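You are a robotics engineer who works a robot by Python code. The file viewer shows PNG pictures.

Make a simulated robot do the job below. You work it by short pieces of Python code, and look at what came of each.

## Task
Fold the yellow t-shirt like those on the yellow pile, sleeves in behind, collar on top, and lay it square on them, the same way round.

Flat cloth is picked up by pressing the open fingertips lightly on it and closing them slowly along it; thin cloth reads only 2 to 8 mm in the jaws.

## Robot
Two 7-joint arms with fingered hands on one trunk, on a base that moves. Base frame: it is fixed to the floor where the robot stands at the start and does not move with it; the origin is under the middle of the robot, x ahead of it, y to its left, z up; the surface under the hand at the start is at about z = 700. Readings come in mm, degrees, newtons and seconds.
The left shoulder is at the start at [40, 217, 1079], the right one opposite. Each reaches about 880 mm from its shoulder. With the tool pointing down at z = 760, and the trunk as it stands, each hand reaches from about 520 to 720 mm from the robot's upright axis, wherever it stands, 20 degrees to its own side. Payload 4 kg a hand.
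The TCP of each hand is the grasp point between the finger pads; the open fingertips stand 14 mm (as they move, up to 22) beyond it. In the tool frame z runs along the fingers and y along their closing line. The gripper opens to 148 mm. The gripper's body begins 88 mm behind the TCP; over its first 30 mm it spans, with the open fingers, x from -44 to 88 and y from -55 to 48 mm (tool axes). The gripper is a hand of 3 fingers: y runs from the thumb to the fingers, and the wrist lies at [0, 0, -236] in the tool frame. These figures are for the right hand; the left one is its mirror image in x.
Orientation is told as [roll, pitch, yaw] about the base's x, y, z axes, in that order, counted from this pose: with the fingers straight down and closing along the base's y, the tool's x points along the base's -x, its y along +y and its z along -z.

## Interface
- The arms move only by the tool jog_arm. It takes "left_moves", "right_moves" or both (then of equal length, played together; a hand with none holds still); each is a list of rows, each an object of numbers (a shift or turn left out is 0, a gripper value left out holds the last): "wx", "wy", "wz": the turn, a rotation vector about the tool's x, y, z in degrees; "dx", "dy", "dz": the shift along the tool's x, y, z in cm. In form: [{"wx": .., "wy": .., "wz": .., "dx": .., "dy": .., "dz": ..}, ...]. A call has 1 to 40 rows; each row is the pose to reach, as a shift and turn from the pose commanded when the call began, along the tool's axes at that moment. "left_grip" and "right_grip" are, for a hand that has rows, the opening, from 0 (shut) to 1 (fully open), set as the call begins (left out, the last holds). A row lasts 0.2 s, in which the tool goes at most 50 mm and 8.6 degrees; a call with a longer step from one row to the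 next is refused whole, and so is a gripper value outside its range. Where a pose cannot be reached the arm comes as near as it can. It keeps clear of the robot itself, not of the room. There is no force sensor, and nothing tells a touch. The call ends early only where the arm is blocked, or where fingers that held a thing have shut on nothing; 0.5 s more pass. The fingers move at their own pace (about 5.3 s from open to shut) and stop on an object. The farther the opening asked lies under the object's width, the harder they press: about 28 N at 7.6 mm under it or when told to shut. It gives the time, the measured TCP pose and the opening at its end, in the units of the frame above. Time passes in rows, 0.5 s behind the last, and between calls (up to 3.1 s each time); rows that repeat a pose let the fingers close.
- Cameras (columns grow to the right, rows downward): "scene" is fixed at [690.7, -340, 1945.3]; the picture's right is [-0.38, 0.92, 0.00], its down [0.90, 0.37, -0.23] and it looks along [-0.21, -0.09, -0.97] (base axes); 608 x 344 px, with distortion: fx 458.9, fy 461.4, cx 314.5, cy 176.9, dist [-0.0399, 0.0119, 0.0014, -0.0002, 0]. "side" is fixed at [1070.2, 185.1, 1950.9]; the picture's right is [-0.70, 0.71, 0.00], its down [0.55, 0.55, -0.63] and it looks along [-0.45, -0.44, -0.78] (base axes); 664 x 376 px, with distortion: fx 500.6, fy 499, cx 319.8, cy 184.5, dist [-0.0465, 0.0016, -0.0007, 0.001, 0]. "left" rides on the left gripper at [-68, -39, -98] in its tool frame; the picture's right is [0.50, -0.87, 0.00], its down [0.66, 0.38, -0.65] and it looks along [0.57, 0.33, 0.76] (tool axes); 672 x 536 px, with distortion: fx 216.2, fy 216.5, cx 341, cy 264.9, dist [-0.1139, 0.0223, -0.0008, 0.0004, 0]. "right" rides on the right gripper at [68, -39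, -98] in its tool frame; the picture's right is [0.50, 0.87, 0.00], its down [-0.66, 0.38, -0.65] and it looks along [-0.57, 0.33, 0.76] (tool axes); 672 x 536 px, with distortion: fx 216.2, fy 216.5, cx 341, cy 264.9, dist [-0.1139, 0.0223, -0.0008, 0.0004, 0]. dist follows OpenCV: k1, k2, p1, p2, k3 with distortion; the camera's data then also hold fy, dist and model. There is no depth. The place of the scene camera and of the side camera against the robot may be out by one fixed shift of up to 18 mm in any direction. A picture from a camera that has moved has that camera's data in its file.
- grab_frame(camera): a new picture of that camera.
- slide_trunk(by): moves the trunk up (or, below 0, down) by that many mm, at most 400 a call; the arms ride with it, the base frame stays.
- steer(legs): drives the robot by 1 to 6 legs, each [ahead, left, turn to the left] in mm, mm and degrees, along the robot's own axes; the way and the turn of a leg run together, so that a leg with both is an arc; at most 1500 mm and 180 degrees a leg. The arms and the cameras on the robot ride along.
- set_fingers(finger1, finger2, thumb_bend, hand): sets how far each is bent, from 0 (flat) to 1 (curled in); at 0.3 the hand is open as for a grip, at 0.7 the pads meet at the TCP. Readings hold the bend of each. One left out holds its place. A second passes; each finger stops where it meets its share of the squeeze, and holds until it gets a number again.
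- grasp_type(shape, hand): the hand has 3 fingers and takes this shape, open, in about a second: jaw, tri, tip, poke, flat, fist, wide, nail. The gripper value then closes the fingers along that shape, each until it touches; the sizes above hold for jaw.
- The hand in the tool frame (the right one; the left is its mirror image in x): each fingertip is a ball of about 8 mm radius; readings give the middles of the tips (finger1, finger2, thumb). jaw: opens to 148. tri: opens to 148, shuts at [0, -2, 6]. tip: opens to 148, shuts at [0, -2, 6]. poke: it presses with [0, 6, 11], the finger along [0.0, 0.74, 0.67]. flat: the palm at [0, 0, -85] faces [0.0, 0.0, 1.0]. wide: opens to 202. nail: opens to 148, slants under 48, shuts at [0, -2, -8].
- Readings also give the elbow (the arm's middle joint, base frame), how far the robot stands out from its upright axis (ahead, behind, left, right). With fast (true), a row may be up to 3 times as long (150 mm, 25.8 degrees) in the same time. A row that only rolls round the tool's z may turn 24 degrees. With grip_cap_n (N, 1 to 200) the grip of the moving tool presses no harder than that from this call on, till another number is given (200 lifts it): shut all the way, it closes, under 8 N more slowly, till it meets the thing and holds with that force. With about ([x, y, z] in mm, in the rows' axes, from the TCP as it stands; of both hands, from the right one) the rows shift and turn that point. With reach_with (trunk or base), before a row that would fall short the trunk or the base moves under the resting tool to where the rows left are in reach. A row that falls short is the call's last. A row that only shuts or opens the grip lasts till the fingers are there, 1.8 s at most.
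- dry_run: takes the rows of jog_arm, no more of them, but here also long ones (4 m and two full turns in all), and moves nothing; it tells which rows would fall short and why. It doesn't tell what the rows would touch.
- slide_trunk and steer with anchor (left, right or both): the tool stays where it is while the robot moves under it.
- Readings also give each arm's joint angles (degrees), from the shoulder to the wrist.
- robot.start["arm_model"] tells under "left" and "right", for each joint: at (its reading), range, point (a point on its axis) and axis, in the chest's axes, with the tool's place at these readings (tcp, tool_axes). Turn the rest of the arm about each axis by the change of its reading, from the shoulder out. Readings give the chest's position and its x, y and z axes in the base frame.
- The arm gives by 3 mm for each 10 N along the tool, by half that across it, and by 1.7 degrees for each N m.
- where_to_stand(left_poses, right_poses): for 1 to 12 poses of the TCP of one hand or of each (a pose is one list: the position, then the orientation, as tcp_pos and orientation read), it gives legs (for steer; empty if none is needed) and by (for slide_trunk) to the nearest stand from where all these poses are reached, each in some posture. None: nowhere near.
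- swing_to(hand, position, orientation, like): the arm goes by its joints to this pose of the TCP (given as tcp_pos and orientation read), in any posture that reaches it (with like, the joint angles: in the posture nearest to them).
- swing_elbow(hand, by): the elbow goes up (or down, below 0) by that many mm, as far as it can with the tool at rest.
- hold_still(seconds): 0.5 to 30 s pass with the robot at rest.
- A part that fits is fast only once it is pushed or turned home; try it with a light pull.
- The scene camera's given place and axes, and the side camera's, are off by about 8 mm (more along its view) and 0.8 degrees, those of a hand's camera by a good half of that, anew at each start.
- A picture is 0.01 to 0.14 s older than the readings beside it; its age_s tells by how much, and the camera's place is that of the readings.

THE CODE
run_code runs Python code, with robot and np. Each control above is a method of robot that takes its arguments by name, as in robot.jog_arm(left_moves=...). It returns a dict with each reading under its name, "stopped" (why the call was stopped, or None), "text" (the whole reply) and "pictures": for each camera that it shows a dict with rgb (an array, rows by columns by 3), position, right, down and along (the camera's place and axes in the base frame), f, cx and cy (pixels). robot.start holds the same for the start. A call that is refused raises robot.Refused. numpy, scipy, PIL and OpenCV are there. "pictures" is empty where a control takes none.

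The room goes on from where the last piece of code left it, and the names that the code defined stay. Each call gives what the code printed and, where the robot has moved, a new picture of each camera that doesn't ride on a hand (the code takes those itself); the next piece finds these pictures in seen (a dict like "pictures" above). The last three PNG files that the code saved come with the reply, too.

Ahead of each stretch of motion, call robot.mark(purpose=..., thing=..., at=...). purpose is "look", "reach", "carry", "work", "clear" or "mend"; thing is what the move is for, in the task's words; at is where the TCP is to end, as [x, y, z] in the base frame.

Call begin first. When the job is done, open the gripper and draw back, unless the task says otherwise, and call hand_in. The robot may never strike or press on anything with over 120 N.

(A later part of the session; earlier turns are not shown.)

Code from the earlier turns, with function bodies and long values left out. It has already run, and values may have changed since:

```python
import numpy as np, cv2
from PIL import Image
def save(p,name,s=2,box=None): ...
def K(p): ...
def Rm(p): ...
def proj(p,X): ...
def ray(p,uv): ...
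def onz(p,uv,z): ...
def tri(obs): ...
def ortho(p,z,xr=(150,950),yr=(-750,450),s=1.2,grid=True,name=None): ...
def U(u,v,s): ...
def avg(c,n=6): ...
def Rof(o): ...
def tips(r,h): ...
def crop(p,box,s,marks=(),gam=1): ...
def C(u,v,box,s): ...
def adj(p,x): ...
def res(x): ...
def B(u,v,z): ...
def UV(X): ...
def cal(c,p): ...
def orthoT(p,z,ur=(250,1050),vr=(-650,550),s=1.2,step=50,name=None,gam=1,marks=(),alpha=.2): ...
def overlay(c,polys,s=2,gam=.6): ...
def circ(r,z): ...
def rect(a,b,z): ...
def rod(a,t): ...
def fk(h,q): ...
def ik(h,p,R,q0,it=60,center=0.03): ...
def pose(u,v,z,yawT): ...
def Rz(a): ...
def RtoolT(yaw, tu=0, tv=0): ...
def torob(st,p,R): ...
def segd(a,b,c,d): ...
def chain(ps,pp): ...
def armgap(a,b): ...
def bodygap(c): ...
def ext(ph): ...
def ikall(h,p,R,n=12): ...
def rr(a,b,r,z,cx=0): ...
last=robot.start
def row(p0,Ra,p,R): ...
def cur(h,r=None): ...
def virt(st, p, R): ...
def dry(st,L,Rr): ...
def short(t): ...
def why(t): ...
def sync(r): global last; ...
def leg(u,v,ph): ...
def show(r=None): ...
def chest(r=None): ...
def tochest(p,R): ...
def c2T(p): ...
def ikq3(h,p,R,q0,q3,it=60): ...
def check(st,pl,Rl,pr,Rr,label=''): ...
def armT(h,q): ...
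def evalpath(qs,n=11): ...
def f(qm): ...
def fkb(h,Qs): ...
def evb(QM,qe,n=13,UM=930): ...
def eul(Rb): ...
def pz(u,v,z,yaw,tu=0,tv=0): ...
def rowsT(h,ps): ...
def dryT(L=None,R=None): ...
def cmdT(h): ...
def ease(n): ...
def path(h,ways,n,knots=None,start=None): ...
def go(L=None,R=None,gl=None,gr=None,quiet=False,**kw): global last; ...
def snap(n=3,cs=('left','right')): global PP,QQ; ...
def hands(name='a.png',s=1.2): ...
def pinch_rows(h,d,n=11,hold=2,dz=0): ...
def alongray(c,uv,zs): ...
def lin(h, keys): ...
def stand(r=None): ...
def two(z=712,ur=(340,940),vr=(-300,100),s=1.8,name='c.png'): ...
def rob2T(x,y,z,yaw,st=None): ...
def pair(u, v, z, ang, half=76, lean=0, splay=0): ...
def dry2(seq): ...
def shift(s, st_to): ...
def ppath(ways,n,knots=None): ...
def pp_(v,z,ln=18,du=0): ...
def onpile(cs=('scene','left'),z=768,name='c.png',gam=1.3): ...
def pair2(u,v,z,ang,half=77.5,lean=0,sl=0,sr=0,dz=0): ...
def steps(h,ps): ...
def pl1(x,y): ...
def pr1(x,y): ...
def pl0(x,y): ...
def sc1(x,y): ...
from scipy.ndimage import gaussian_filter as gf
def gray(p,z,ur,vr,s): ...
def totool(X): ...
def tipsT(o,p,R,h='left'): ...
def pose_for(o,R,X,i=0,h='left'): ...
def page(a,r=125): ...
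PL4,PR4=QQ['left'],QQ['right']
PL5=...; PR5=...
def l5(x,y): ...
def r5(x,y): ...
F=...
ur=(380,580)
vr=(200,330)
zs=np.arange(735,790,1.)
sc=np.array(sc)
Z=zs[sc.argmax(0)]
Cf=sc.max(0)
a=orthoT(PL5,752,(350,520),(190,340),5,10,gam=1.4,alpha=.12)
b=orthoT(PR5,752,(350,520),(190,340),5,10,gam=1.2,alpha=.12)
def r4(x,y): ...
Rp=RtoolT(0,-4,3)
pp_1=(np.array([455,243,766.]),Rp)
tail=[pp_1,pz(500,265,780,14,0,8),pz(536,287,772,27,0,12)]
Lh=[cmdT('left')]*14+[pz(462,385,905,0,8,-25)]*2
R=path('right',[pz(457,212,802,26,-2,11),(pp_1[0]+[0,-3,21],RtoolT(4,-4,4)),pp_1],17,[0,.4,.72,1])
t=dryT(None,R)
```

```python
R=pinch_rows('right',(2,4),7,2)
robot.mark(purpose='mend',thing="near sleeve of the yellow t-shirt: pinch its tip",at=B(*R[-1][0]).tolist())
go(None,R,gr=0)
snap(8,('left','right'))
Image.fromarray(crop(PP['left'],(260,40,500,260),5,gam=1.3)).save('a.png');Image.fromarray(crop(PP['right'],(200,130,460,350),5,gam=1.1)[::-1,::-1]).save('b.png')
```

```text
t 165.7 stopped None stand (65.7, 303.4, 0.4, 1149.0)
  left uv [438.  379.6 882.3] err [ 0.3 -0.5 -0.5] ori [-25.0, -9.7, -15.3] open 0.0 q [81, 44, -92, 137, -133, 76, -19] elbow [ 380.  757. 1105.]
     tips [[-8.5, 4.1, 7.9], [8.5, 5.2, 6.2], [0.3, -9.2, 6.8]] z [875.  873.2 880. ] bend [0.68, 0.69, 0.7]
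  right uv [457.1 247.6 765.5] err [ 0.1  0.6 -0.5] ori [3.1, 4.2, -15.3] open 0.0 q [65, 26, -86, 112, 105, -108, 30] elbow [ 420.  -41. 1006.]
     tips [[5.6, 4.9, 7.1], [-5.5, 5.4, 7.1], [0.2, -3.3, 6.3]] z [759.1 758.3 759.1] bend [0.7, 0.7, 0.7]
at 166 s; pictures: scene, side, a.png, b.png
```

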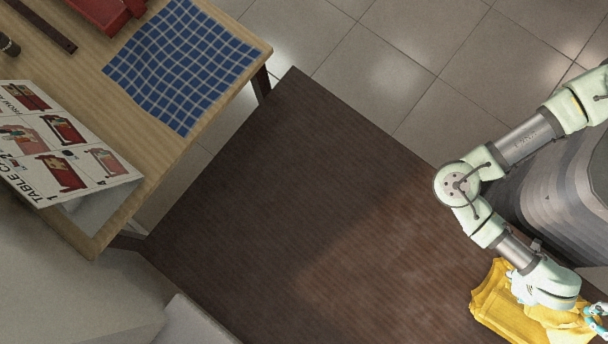

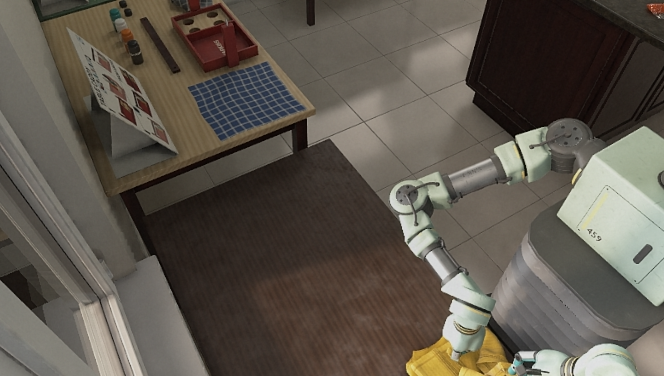

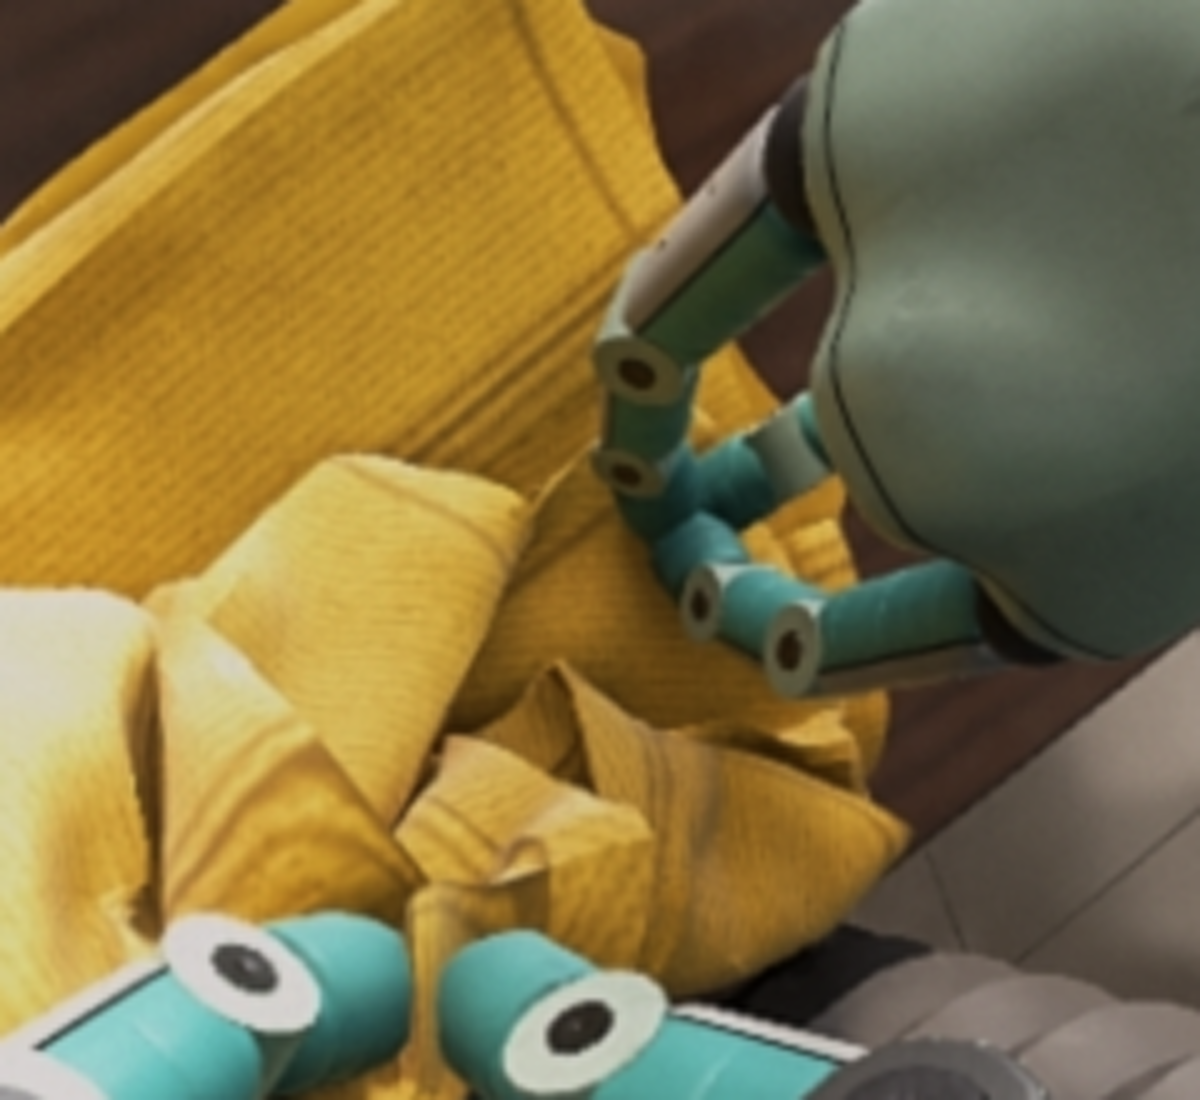

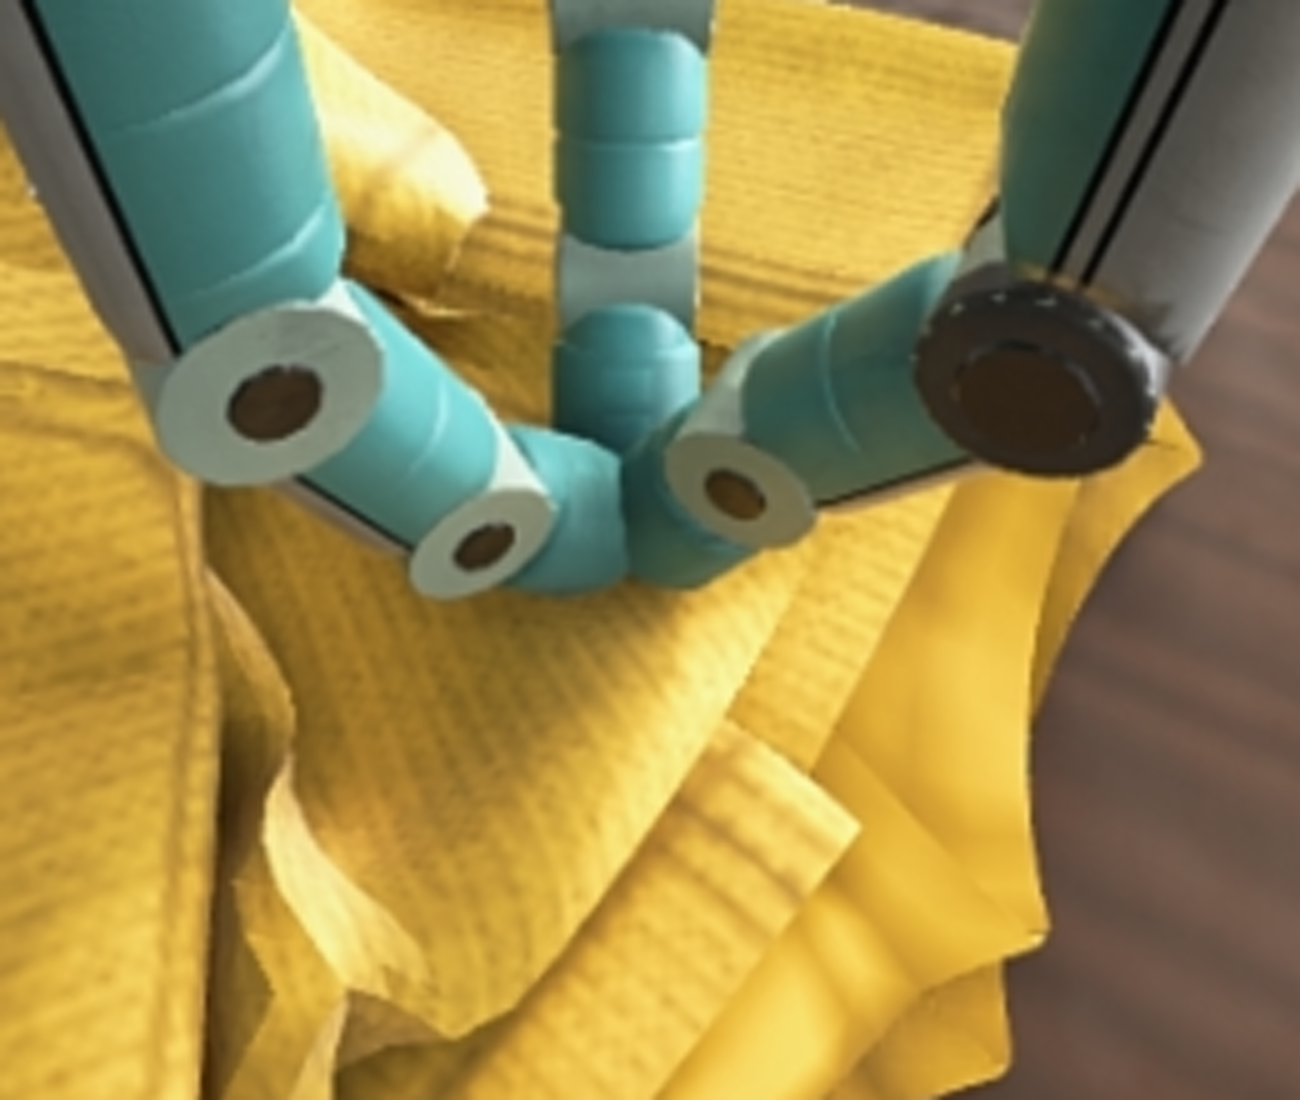

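```python
R=path('right',[pz(455,243,783,0,-3,1),pz(448,228,792,0,0,-2)],11,[0,.5,1])
L=path('left',[pz(460,386,903,0,8,-25)],11)
t=dryT(L,R);print(t)
if 'every' in t:
    robot.mark(purpose='mend',thing="near sleeve of the yellow t-shirt: grip it anew",at=B(441,232,760).tolist())
    go(L,R,gr=58/148)
    snap(8,('left','right'));PL7,PR7=QQ['left'],QQ['right']
    Image.fromarray(crop(PP['left'],(260,60,500,280),5,gam=1.3)).save('a.png');Image.fromarray(crop(PP['right'],(200,130,460,350),5,gam=1.1)[::-1,::-1]).save('b.png')
    a=orthoT(PL7,754,(350,530),(190,350),4.5,10,gam=1.4,alpha=.12);b=orthoT(PR7,754,(350,530),(190,350),4.5,10,gam=1.2,alpha=.12)
    Image.fromarray(np.hstack([a,b])).save('c.png')
```

```text
every row is in reach
t 169.0 stopped None stand (65.7, 303.4, 0.4, 1149.2)
  left uv [460.4 385.4 902.9] err [ 0.4 -0.6 -0.1] ori [-24.9, -8.2, -15.4] open 0.0 q [84, 45, -90, 132, -124, 76, -25] elbow [ 379.  760. 1121.]
     tips [[-8.5, 4.1, 7.9], [8.5, 5.2, 6.2], [0.3, -9.2, 6.8]] z [895.3 894.  900.6] bend [0.68, 0.69, 0.7]
  right uv [448.5 228.6 792.1] err [0.5 0.6 0.1] ori [-1.7, -0.1, -15.5] open 58.4 q [70, 26, -90, 119, 108, -113, 40] elbow [ 430.  -44. 1035.]
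     tips [[32.0, 18.6, 5.6], [-31.9, 18.7, 6.6], [0.3, -36.9, 6.3]] z [785.9 785.  786.9] bend [0.54, 0.54, 0.54]
at 169 s; pictures: scene, side, a.png, b.png, c.png
```

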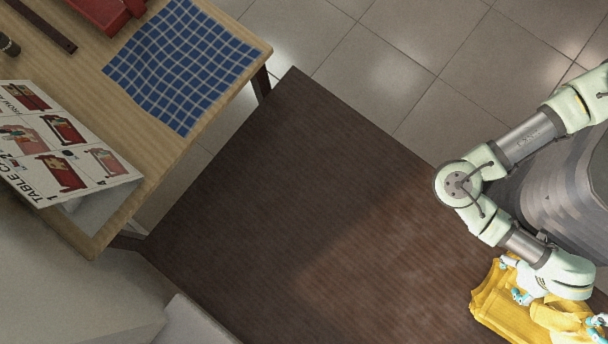

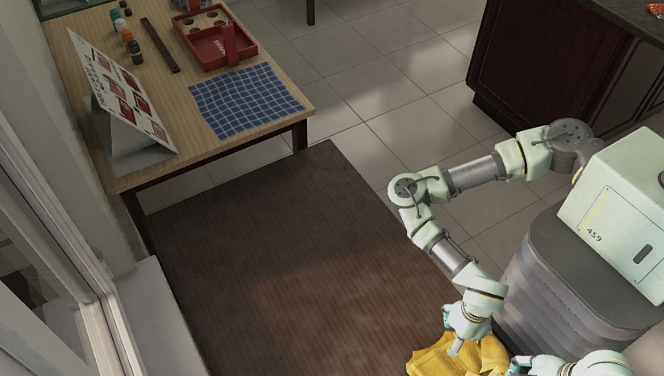

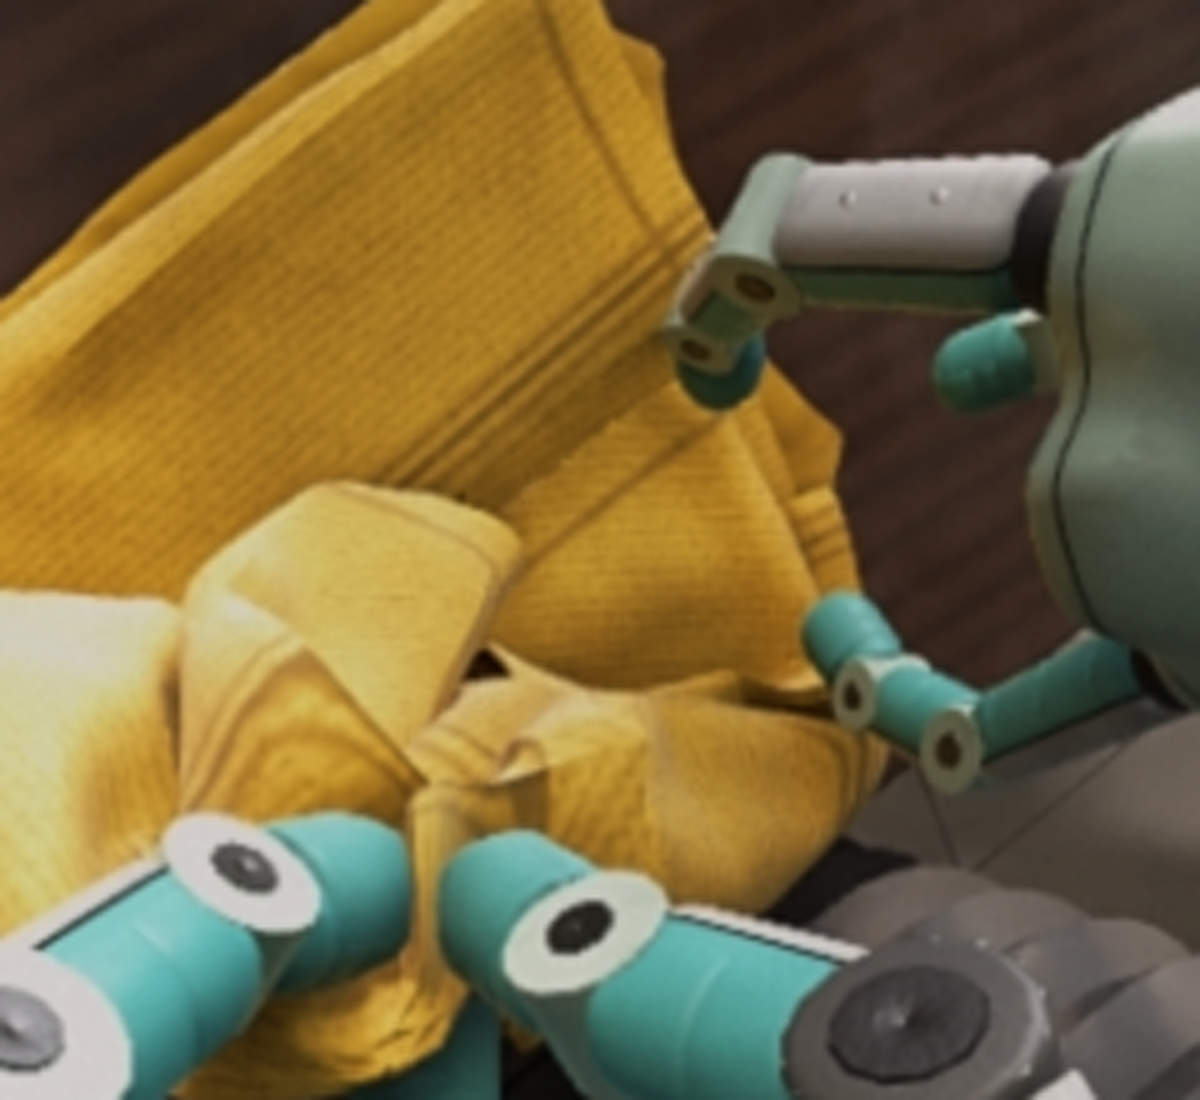

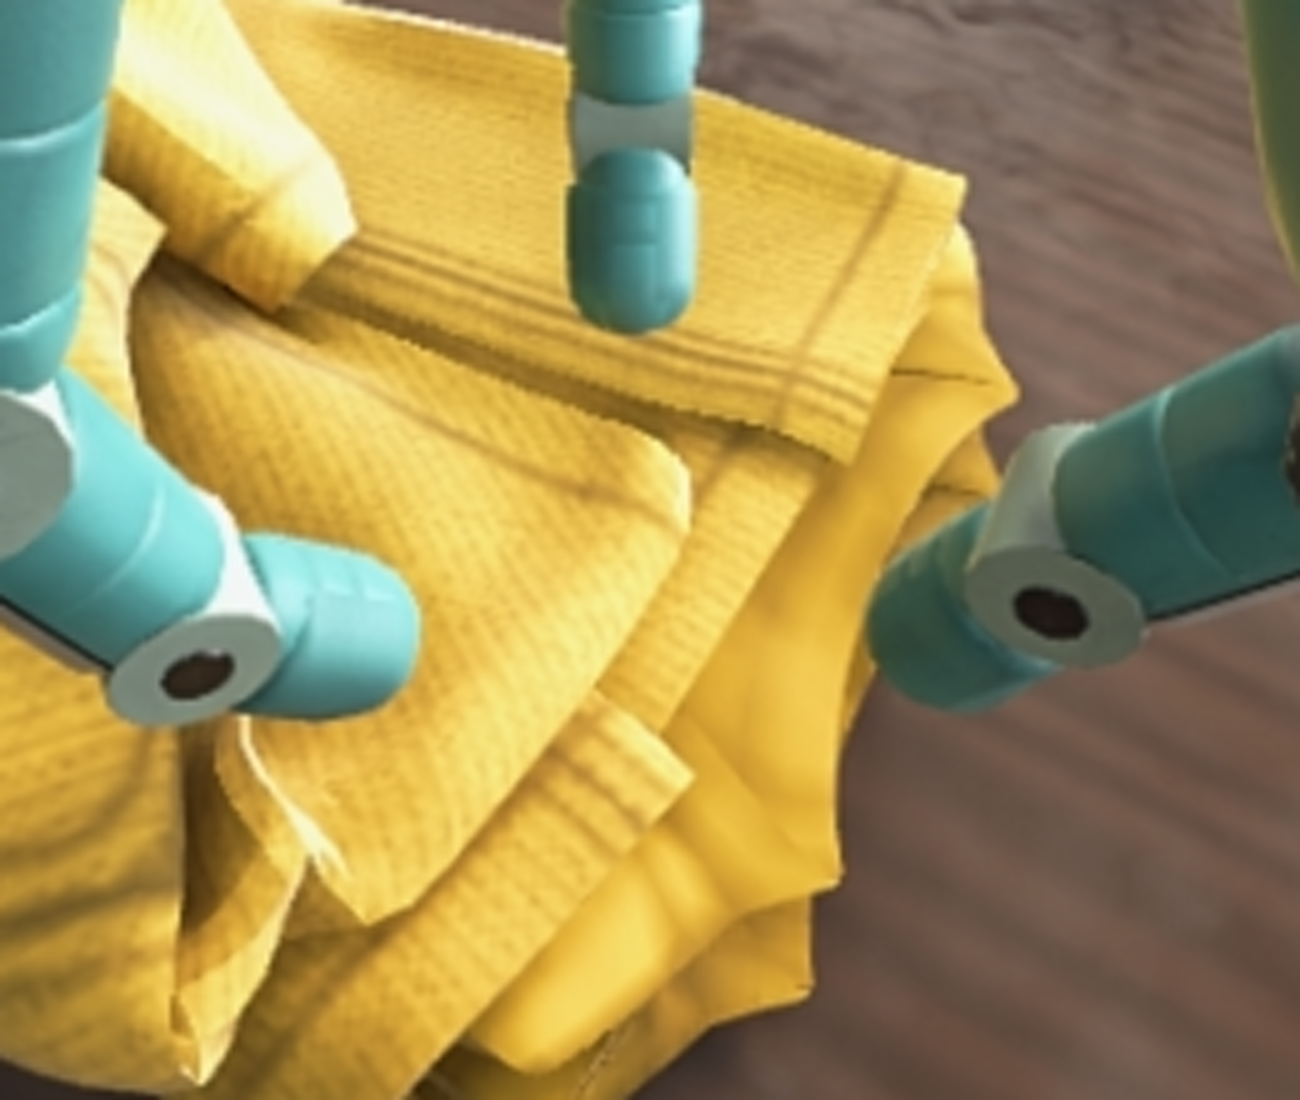

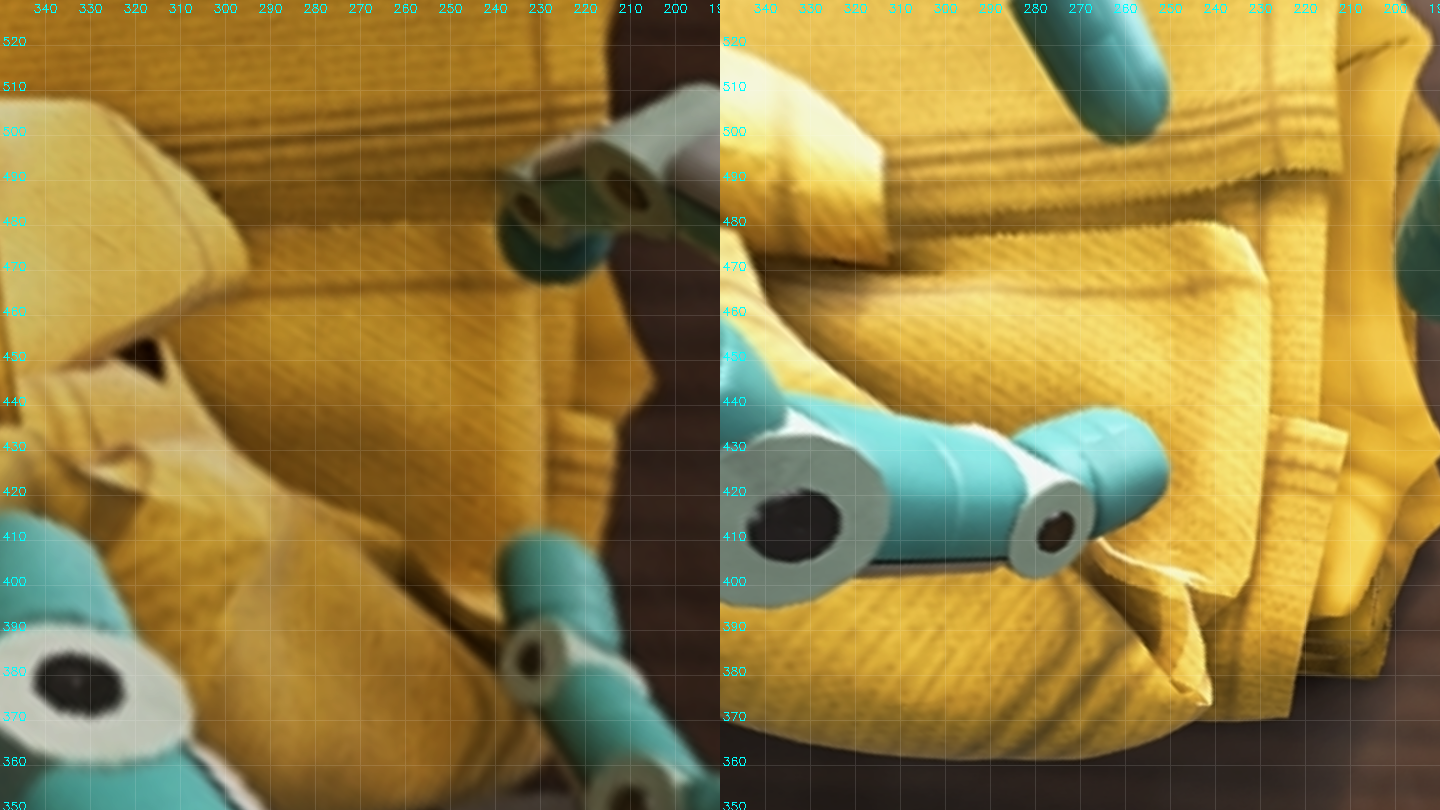

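```python
Rp=RtoolT(0,-3,-12);X2=np.array([474,247,750.5])
a=pose_for(58,Rp,X2,1,'right');print(a[0].round(1),tipsT(58,*a,'right').round(1).tolist())
R=path('right',[a],7)
t=dryT(None,R);print(t,steps('right',R))
if 'every' in t:
    go(None,R)
    snap(4,('left','right'));Image.fromarray(crop(PP['right'],(200,130,460,350),5,gam=1.1)[::-1,::-1]).save('a.png')
    R=[pose_for(max(0,58-5.6*i),Rp,X2+[-4*min(1,i/10),0,0],1,'right') for i in range(1,13)]
    go(None,R,gr=0)
    snap(8,('left','right'))
    Image.fromarray(crop(PP['left'],(260,60,500,280),5,gam=1.3)).save('b.png');Image.fromarray(crop(PP['right'],(200,130,460,350),5,gam=1.1)[::-1,::-1]).save('c.png')
```

```text
[442.5 230.2 761.9] [[410.0, 247.0, 753.9], [474.0, 247.0, 750.5], [442.6, 192.7, 763.7]]
every row is in reach (np.float64(6.5), np.float64(2.2))
t 170.9 stopped None stand (65.4, 303.9, 0.4, 1149.3)
  left uv [460.  385.5 902.8] err [ 0.  -0.5 -0.2] ori [-24.9, -8.2, -15.4] open 0.0 q [84, 45, -90, 132, -124, 76, -25] elbow [ 379.  760. 1121.]
     tips [[-8.5, 4.1, 7.9], [8.5, 5.2, 6.2], [0.3, -9.2, 6.8]] z [895.2 893.9 900.5] bend [0.68, 0.69, 0.7]
  right uv [444.1 231.9 764.5] err [1.6 1.7 2.6] ori [-11.7, 2.7, -15.4] open 58.8 q [72, 18, -98, 111, 112, -117, 44] elbow [ 446.    3. 1037.]
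     tips [[32.1, 17.7, 5.9], [-32.0, 17.3, 5.8], [0.3, -36.9, 6.3]] z [756.7 753.8 765.8] bend [0.55, 0.54, 0.54]
t 174.1 stopped None stand (65.6, 303.4, 0.4, 1149.2)
  left uv [460.4 385.2 902.6] err [ 0.4 -0.8 -0.4] ori [-24.9, -8.1, -15.4] open 0.0 q [84, 45, -90, 132, -124, 76, -25] elbow [ 380.  759. 1121.]
     tips [[-8.5, 4.1, 7.9], [8.5, 5.2, 6.2], [0.3, -9.2, 6.8]] z [895.  893.7 900.3] bend [0.68, 0.69, 0.7]
  right uv [465.1 244.7 760.1] err [1.7 0.4 2.5] ori [-11.9, 2.9, -15.5] open 3.1 q [72, 16, -97, 104, 112, -117, 40] elbow [ 448.   18. 1035.]
     tips [[10.7, 5.0, 1.9], [-9.9, 6.7, 5.3], [0.0, -2.5, 6.2]] z [757.8 753.  754.6] bend [0.7, 0.68, 0.7]
at 176 s; pictures: scene, side, a.png, b.png, c.png
```

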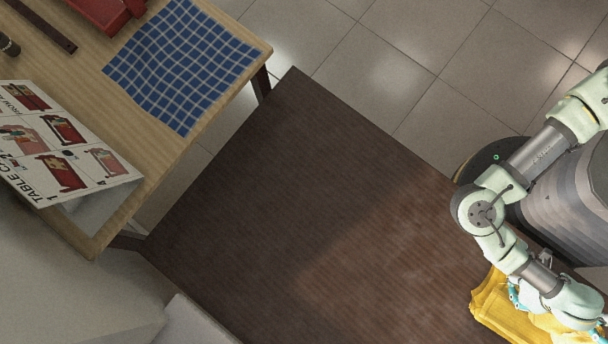

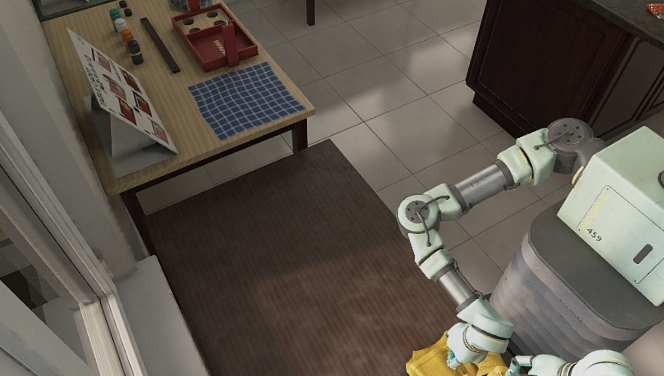

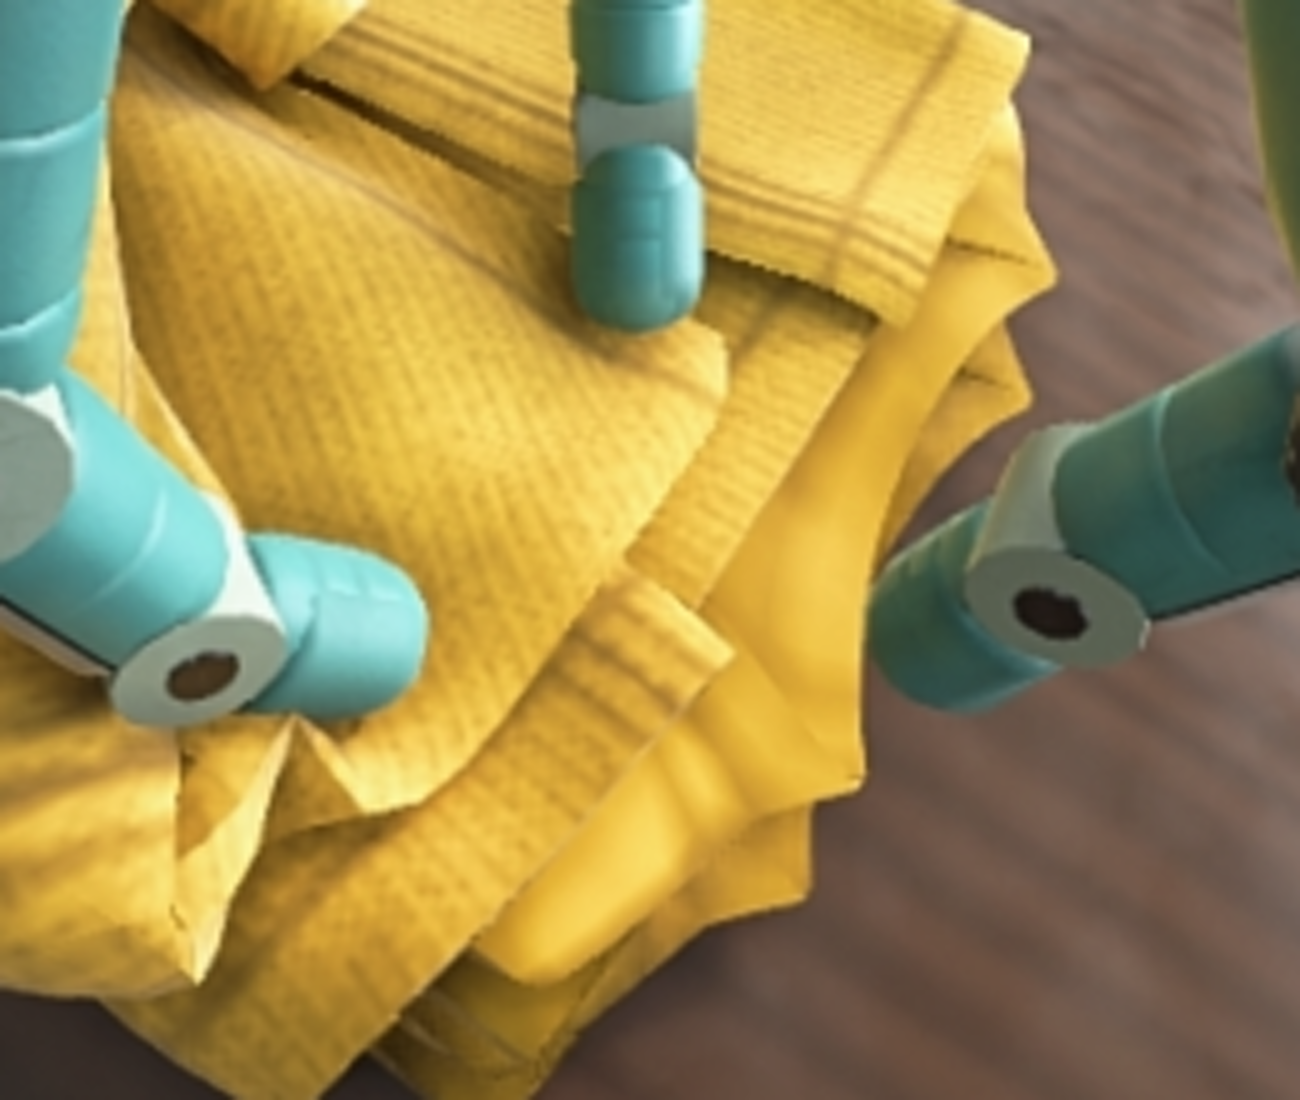

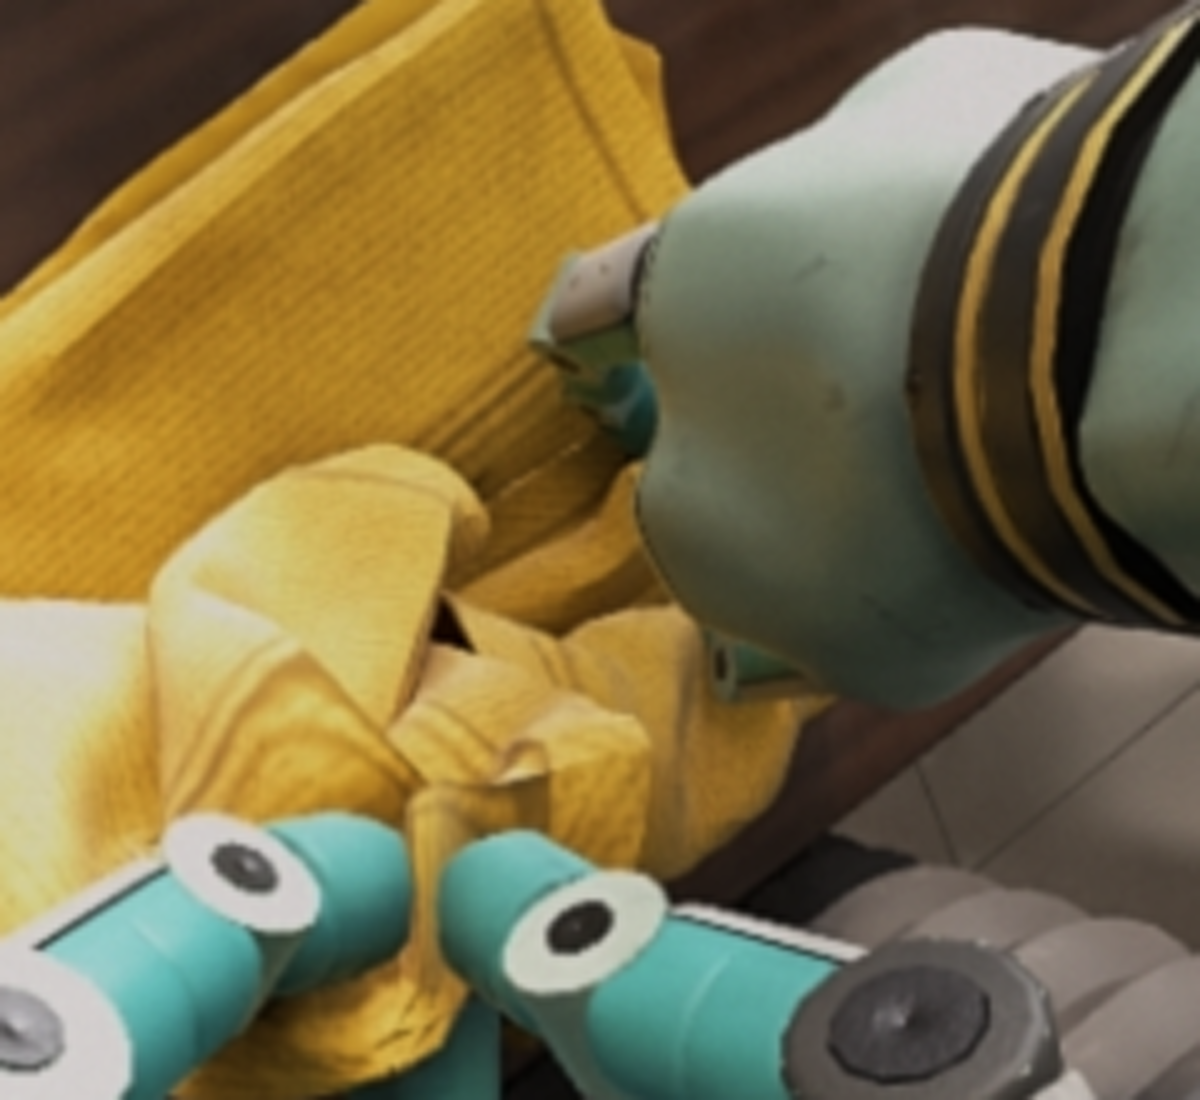

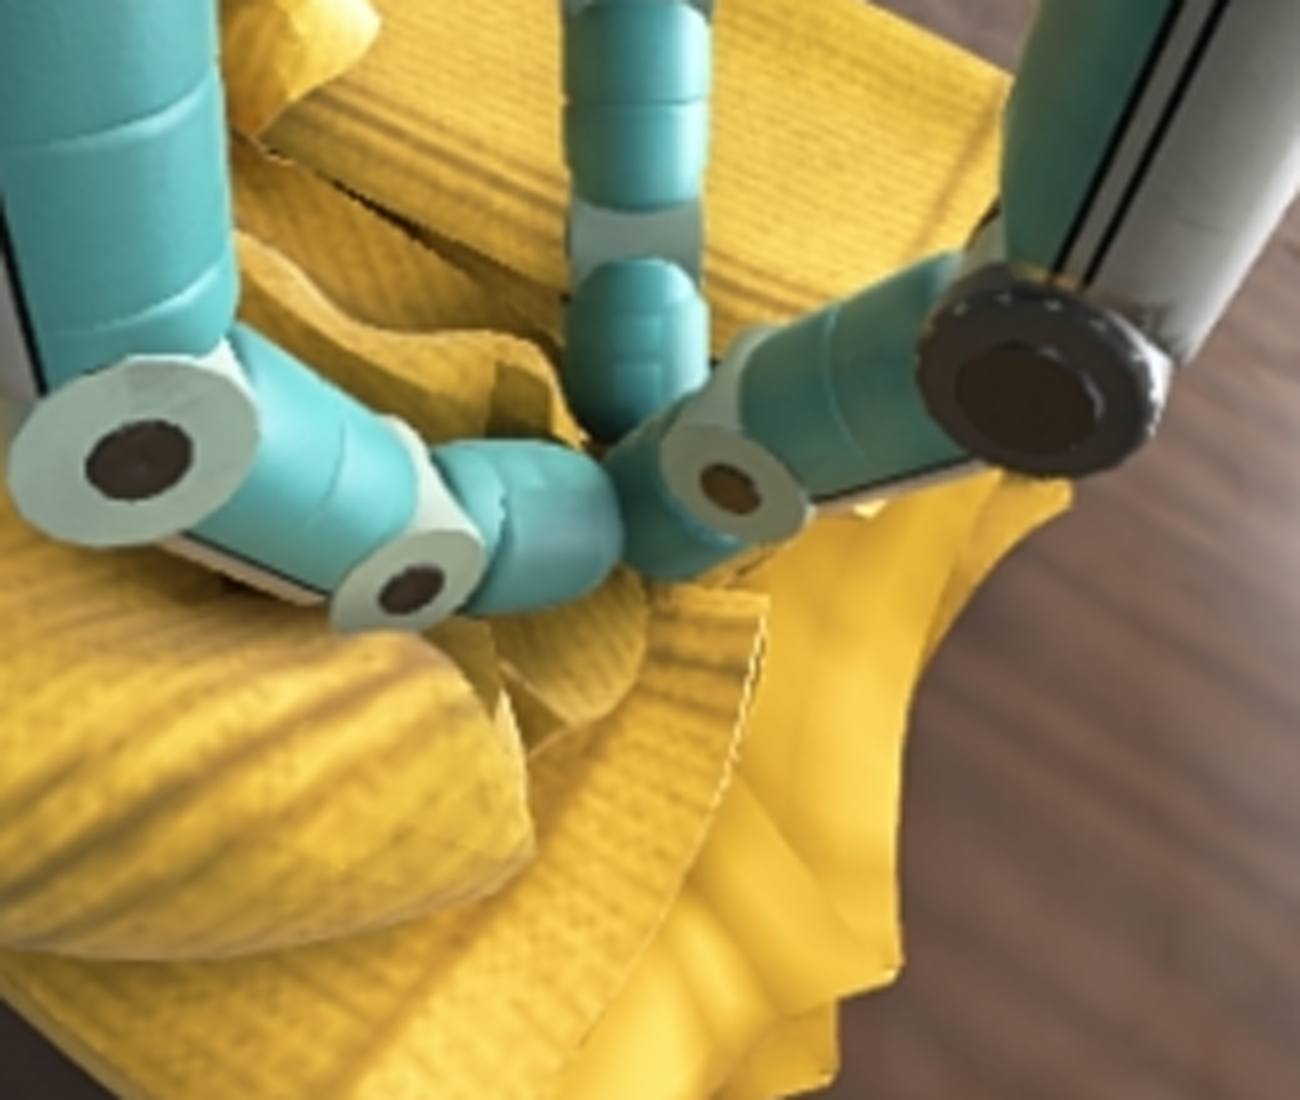

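```python
p,R_=cmdT('right')
R=path('right',[(p+[6,3,22],RtoolT(5,-2,-5))],6)
robot.mark(purpose='mend',thing="near sleeve of the yellow t-shirt: draw it in behind",at=B(535,287,770).tolist())
go(None,R)
snap(8,('left','right','scene'));PL8,PR8=QQ['left'],QQ['right']
Image.fromarray(crop(PP['left'],(260,60,500,280),5,gam=1.3)).save('a.png');Image.fromarray(crop(PP['right'],(200,130,460,350),5,gam=1.1)[::-1,::-1]).save('b.png')
a=orthoT(QQ['scene'],750,(340,610),(160,400),3,20,gam=1.3,alpha=.12);b=orthoT(PR8,750,(340,610),(160,400),3,20,gam=1.2,alpha=.12)
Image.fromarray(np.hstack([a,b])).save('c.png')
```

```text
t 178.4 stopped None stand (65.8, 303.7, 0.4, 1148.6)
  left uv [460.3 385.4 902.7] err [ 0.3 -0.6 -0.3] ori [-24.9, -8.2, -15.4] open 0.0 q [84, 45, -90, 132, -124, 76, -25] elbow [ 379.  760. 1121.]
     tips [[-8.5, 4.1, 7.9], [8.5, 5.2, 6.2], [0.3, -9.2, 6.8]] z [895.1 893.8 900.4] bend [0.68, 0.69, 0.7]
  right uv [469.7 247.3 779.4] err [ 0.3 -0.  -0.2] ori [-5.0, 2.4, -10.5] open 3.1 q [70, 20, -90, 109, 110, -116, 33] elbow [ 441.   -9. 1031.]
     tips [[10.7, 5.0, 1.9], [-9.9, 6.7, 5.3], [0.0, -2.5, 6.2]] z [777.5 773.1 773.4] bend [0.7, 0.69, 0.7]
at 178 s; pictures: scene, side, a.png, b.png, c.png
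```

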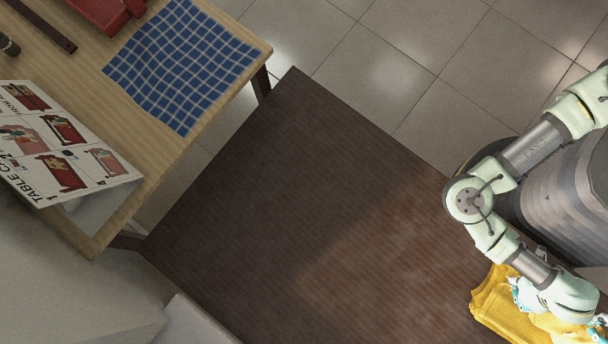

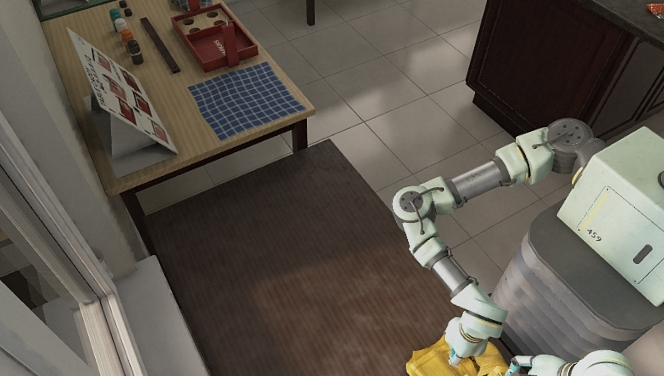

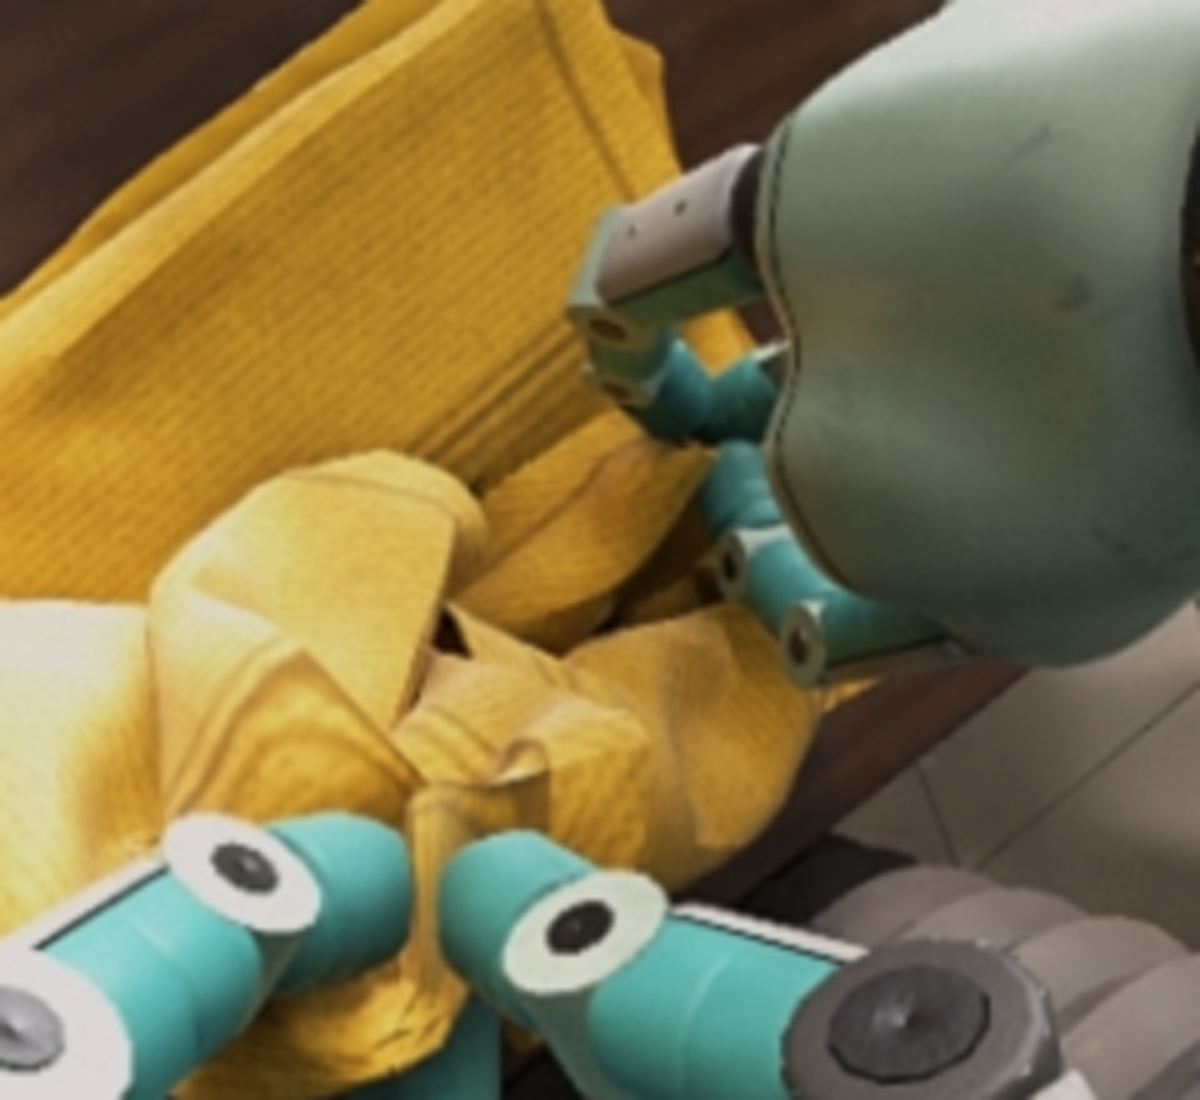

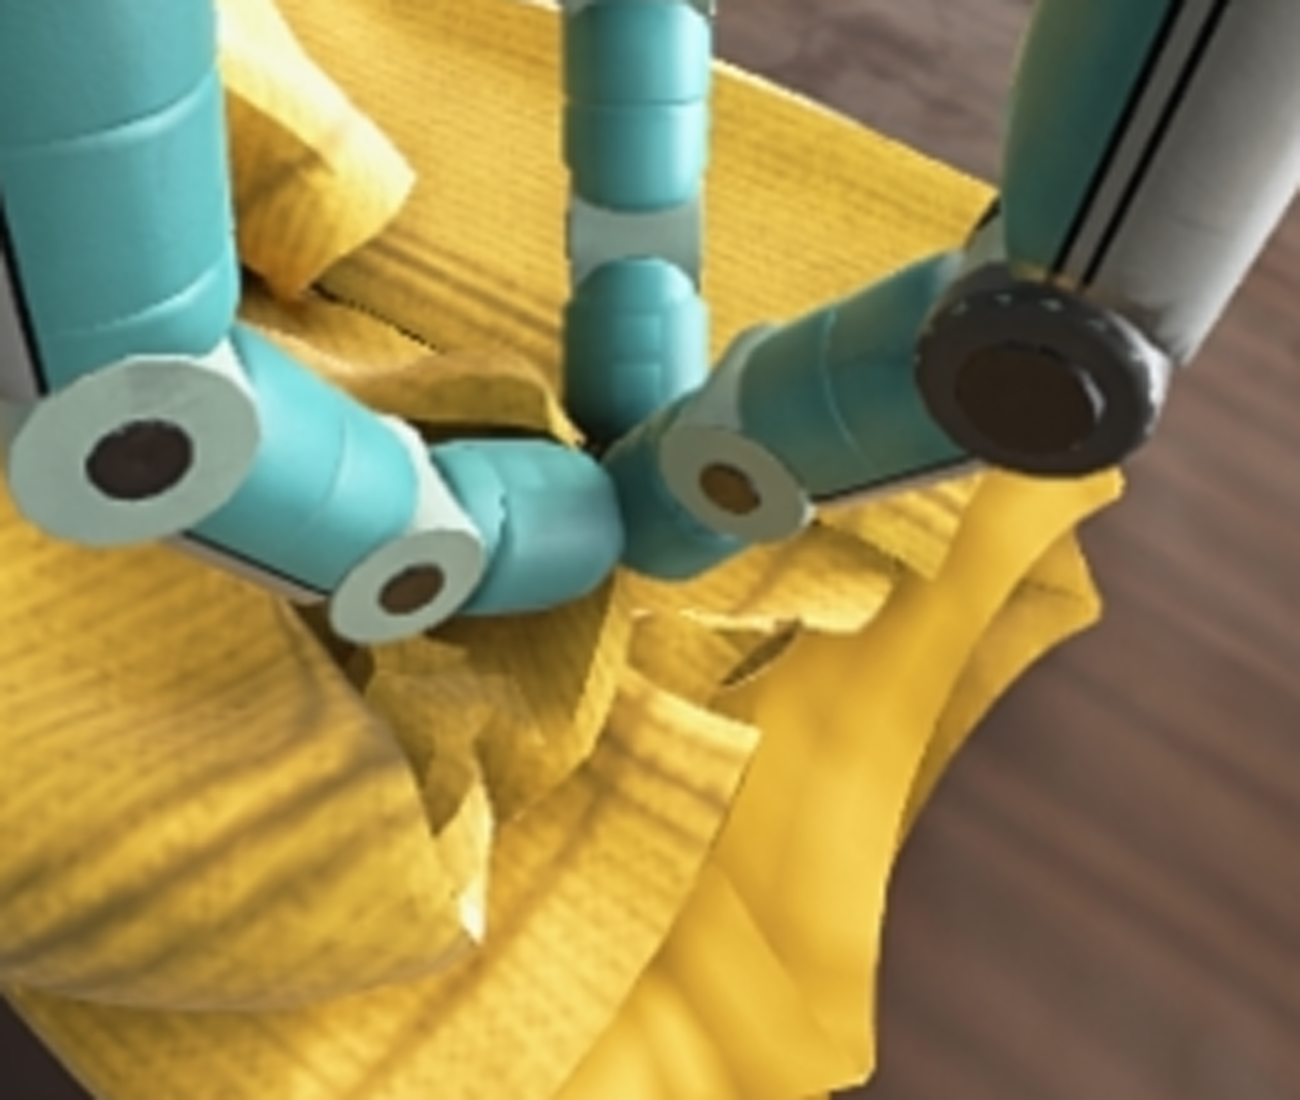

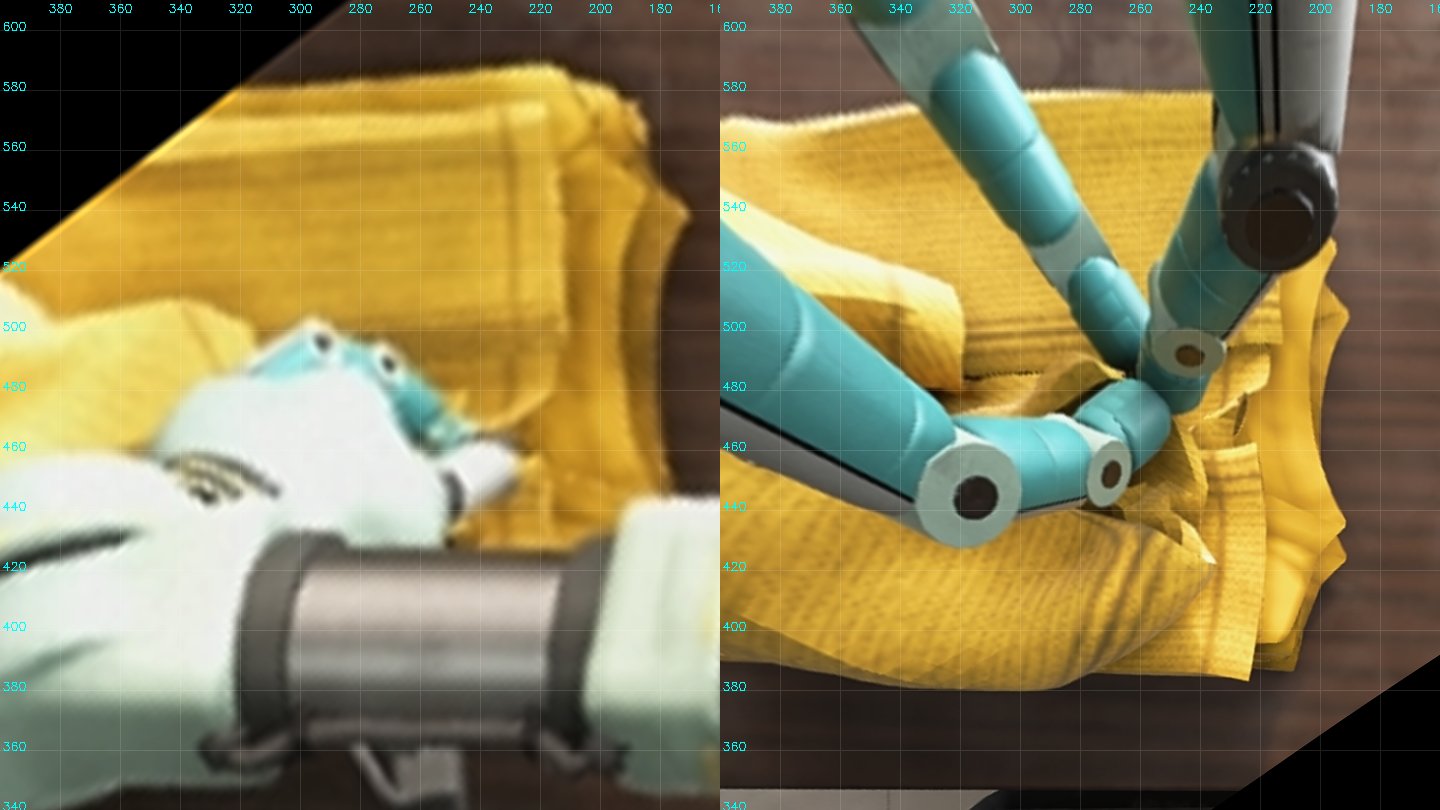

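```python
R=path('right',[pz(492,262,782,16,0,2),pz(510,282,776,26,0,9)],10,[0,.5,1])
t=dryT(None,R);print(t)
if 'every' in t:
    go(None,R)
    snap(8,('left','right','scene'));PL9,PR9=QQ['left'],QQ['right']
    Image.fromarray(crop(PP['left'],(240,60,500,280),5,gam=1.3)).save('a.png');Image.fromarray(crop(PP['right'],(160,100,500,380),4,gam=1.1)[::-1,::-1]).save('b.png')
    a=orthoT(QQ['scene'],750,(340,610),(160,400),3,20,gam=1.3,alpha=.12);b=orthoT(PR9,750,(340,610),(160,400),3,20,gam=1.2,alpha=.12)
    Image.fromarray(np.hstack([a,b])).save('c.png')
```

```text
every row is in reach
t 180.8 stopped None stand (65.8, 303.5, 0.4, 1148.6)
  left uv [460.2 385.2 902.7] err [ 0.2 -0.8 -0.3] ori [-24.9, -8.2, -15.4] open 0.0 q [84, 45, -90, 132, -124, 76, -25] elbow [ 379.  760. 1121.]
     tips [[-8.5, 4.1, 7.9], [8.5, 5.2, 6.2], [0.3, -9.2, 6.8]] z [895.1 893.8 900.4] bend [0.68, 0.69, 0.7]
  right uv [510.5 281.6 775.8] err [ 0.5 -0.4 -0.2] ori [8.3, -4.0, 10.2] open 3.1 q [61, 22, -77, 104, 100, -107, -4] elbow [418. -21. 988.]
     tips [[10.7, 5.0, 1.9], [-9.9, 6.7, 5.3], [0.0, -2.5, 6.2]] z [773.9 772.2 769.3] bend [0.7, 0.68, 0.7]
at 181 s; pictures: scene, side, a.png, b.png, c.png
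```

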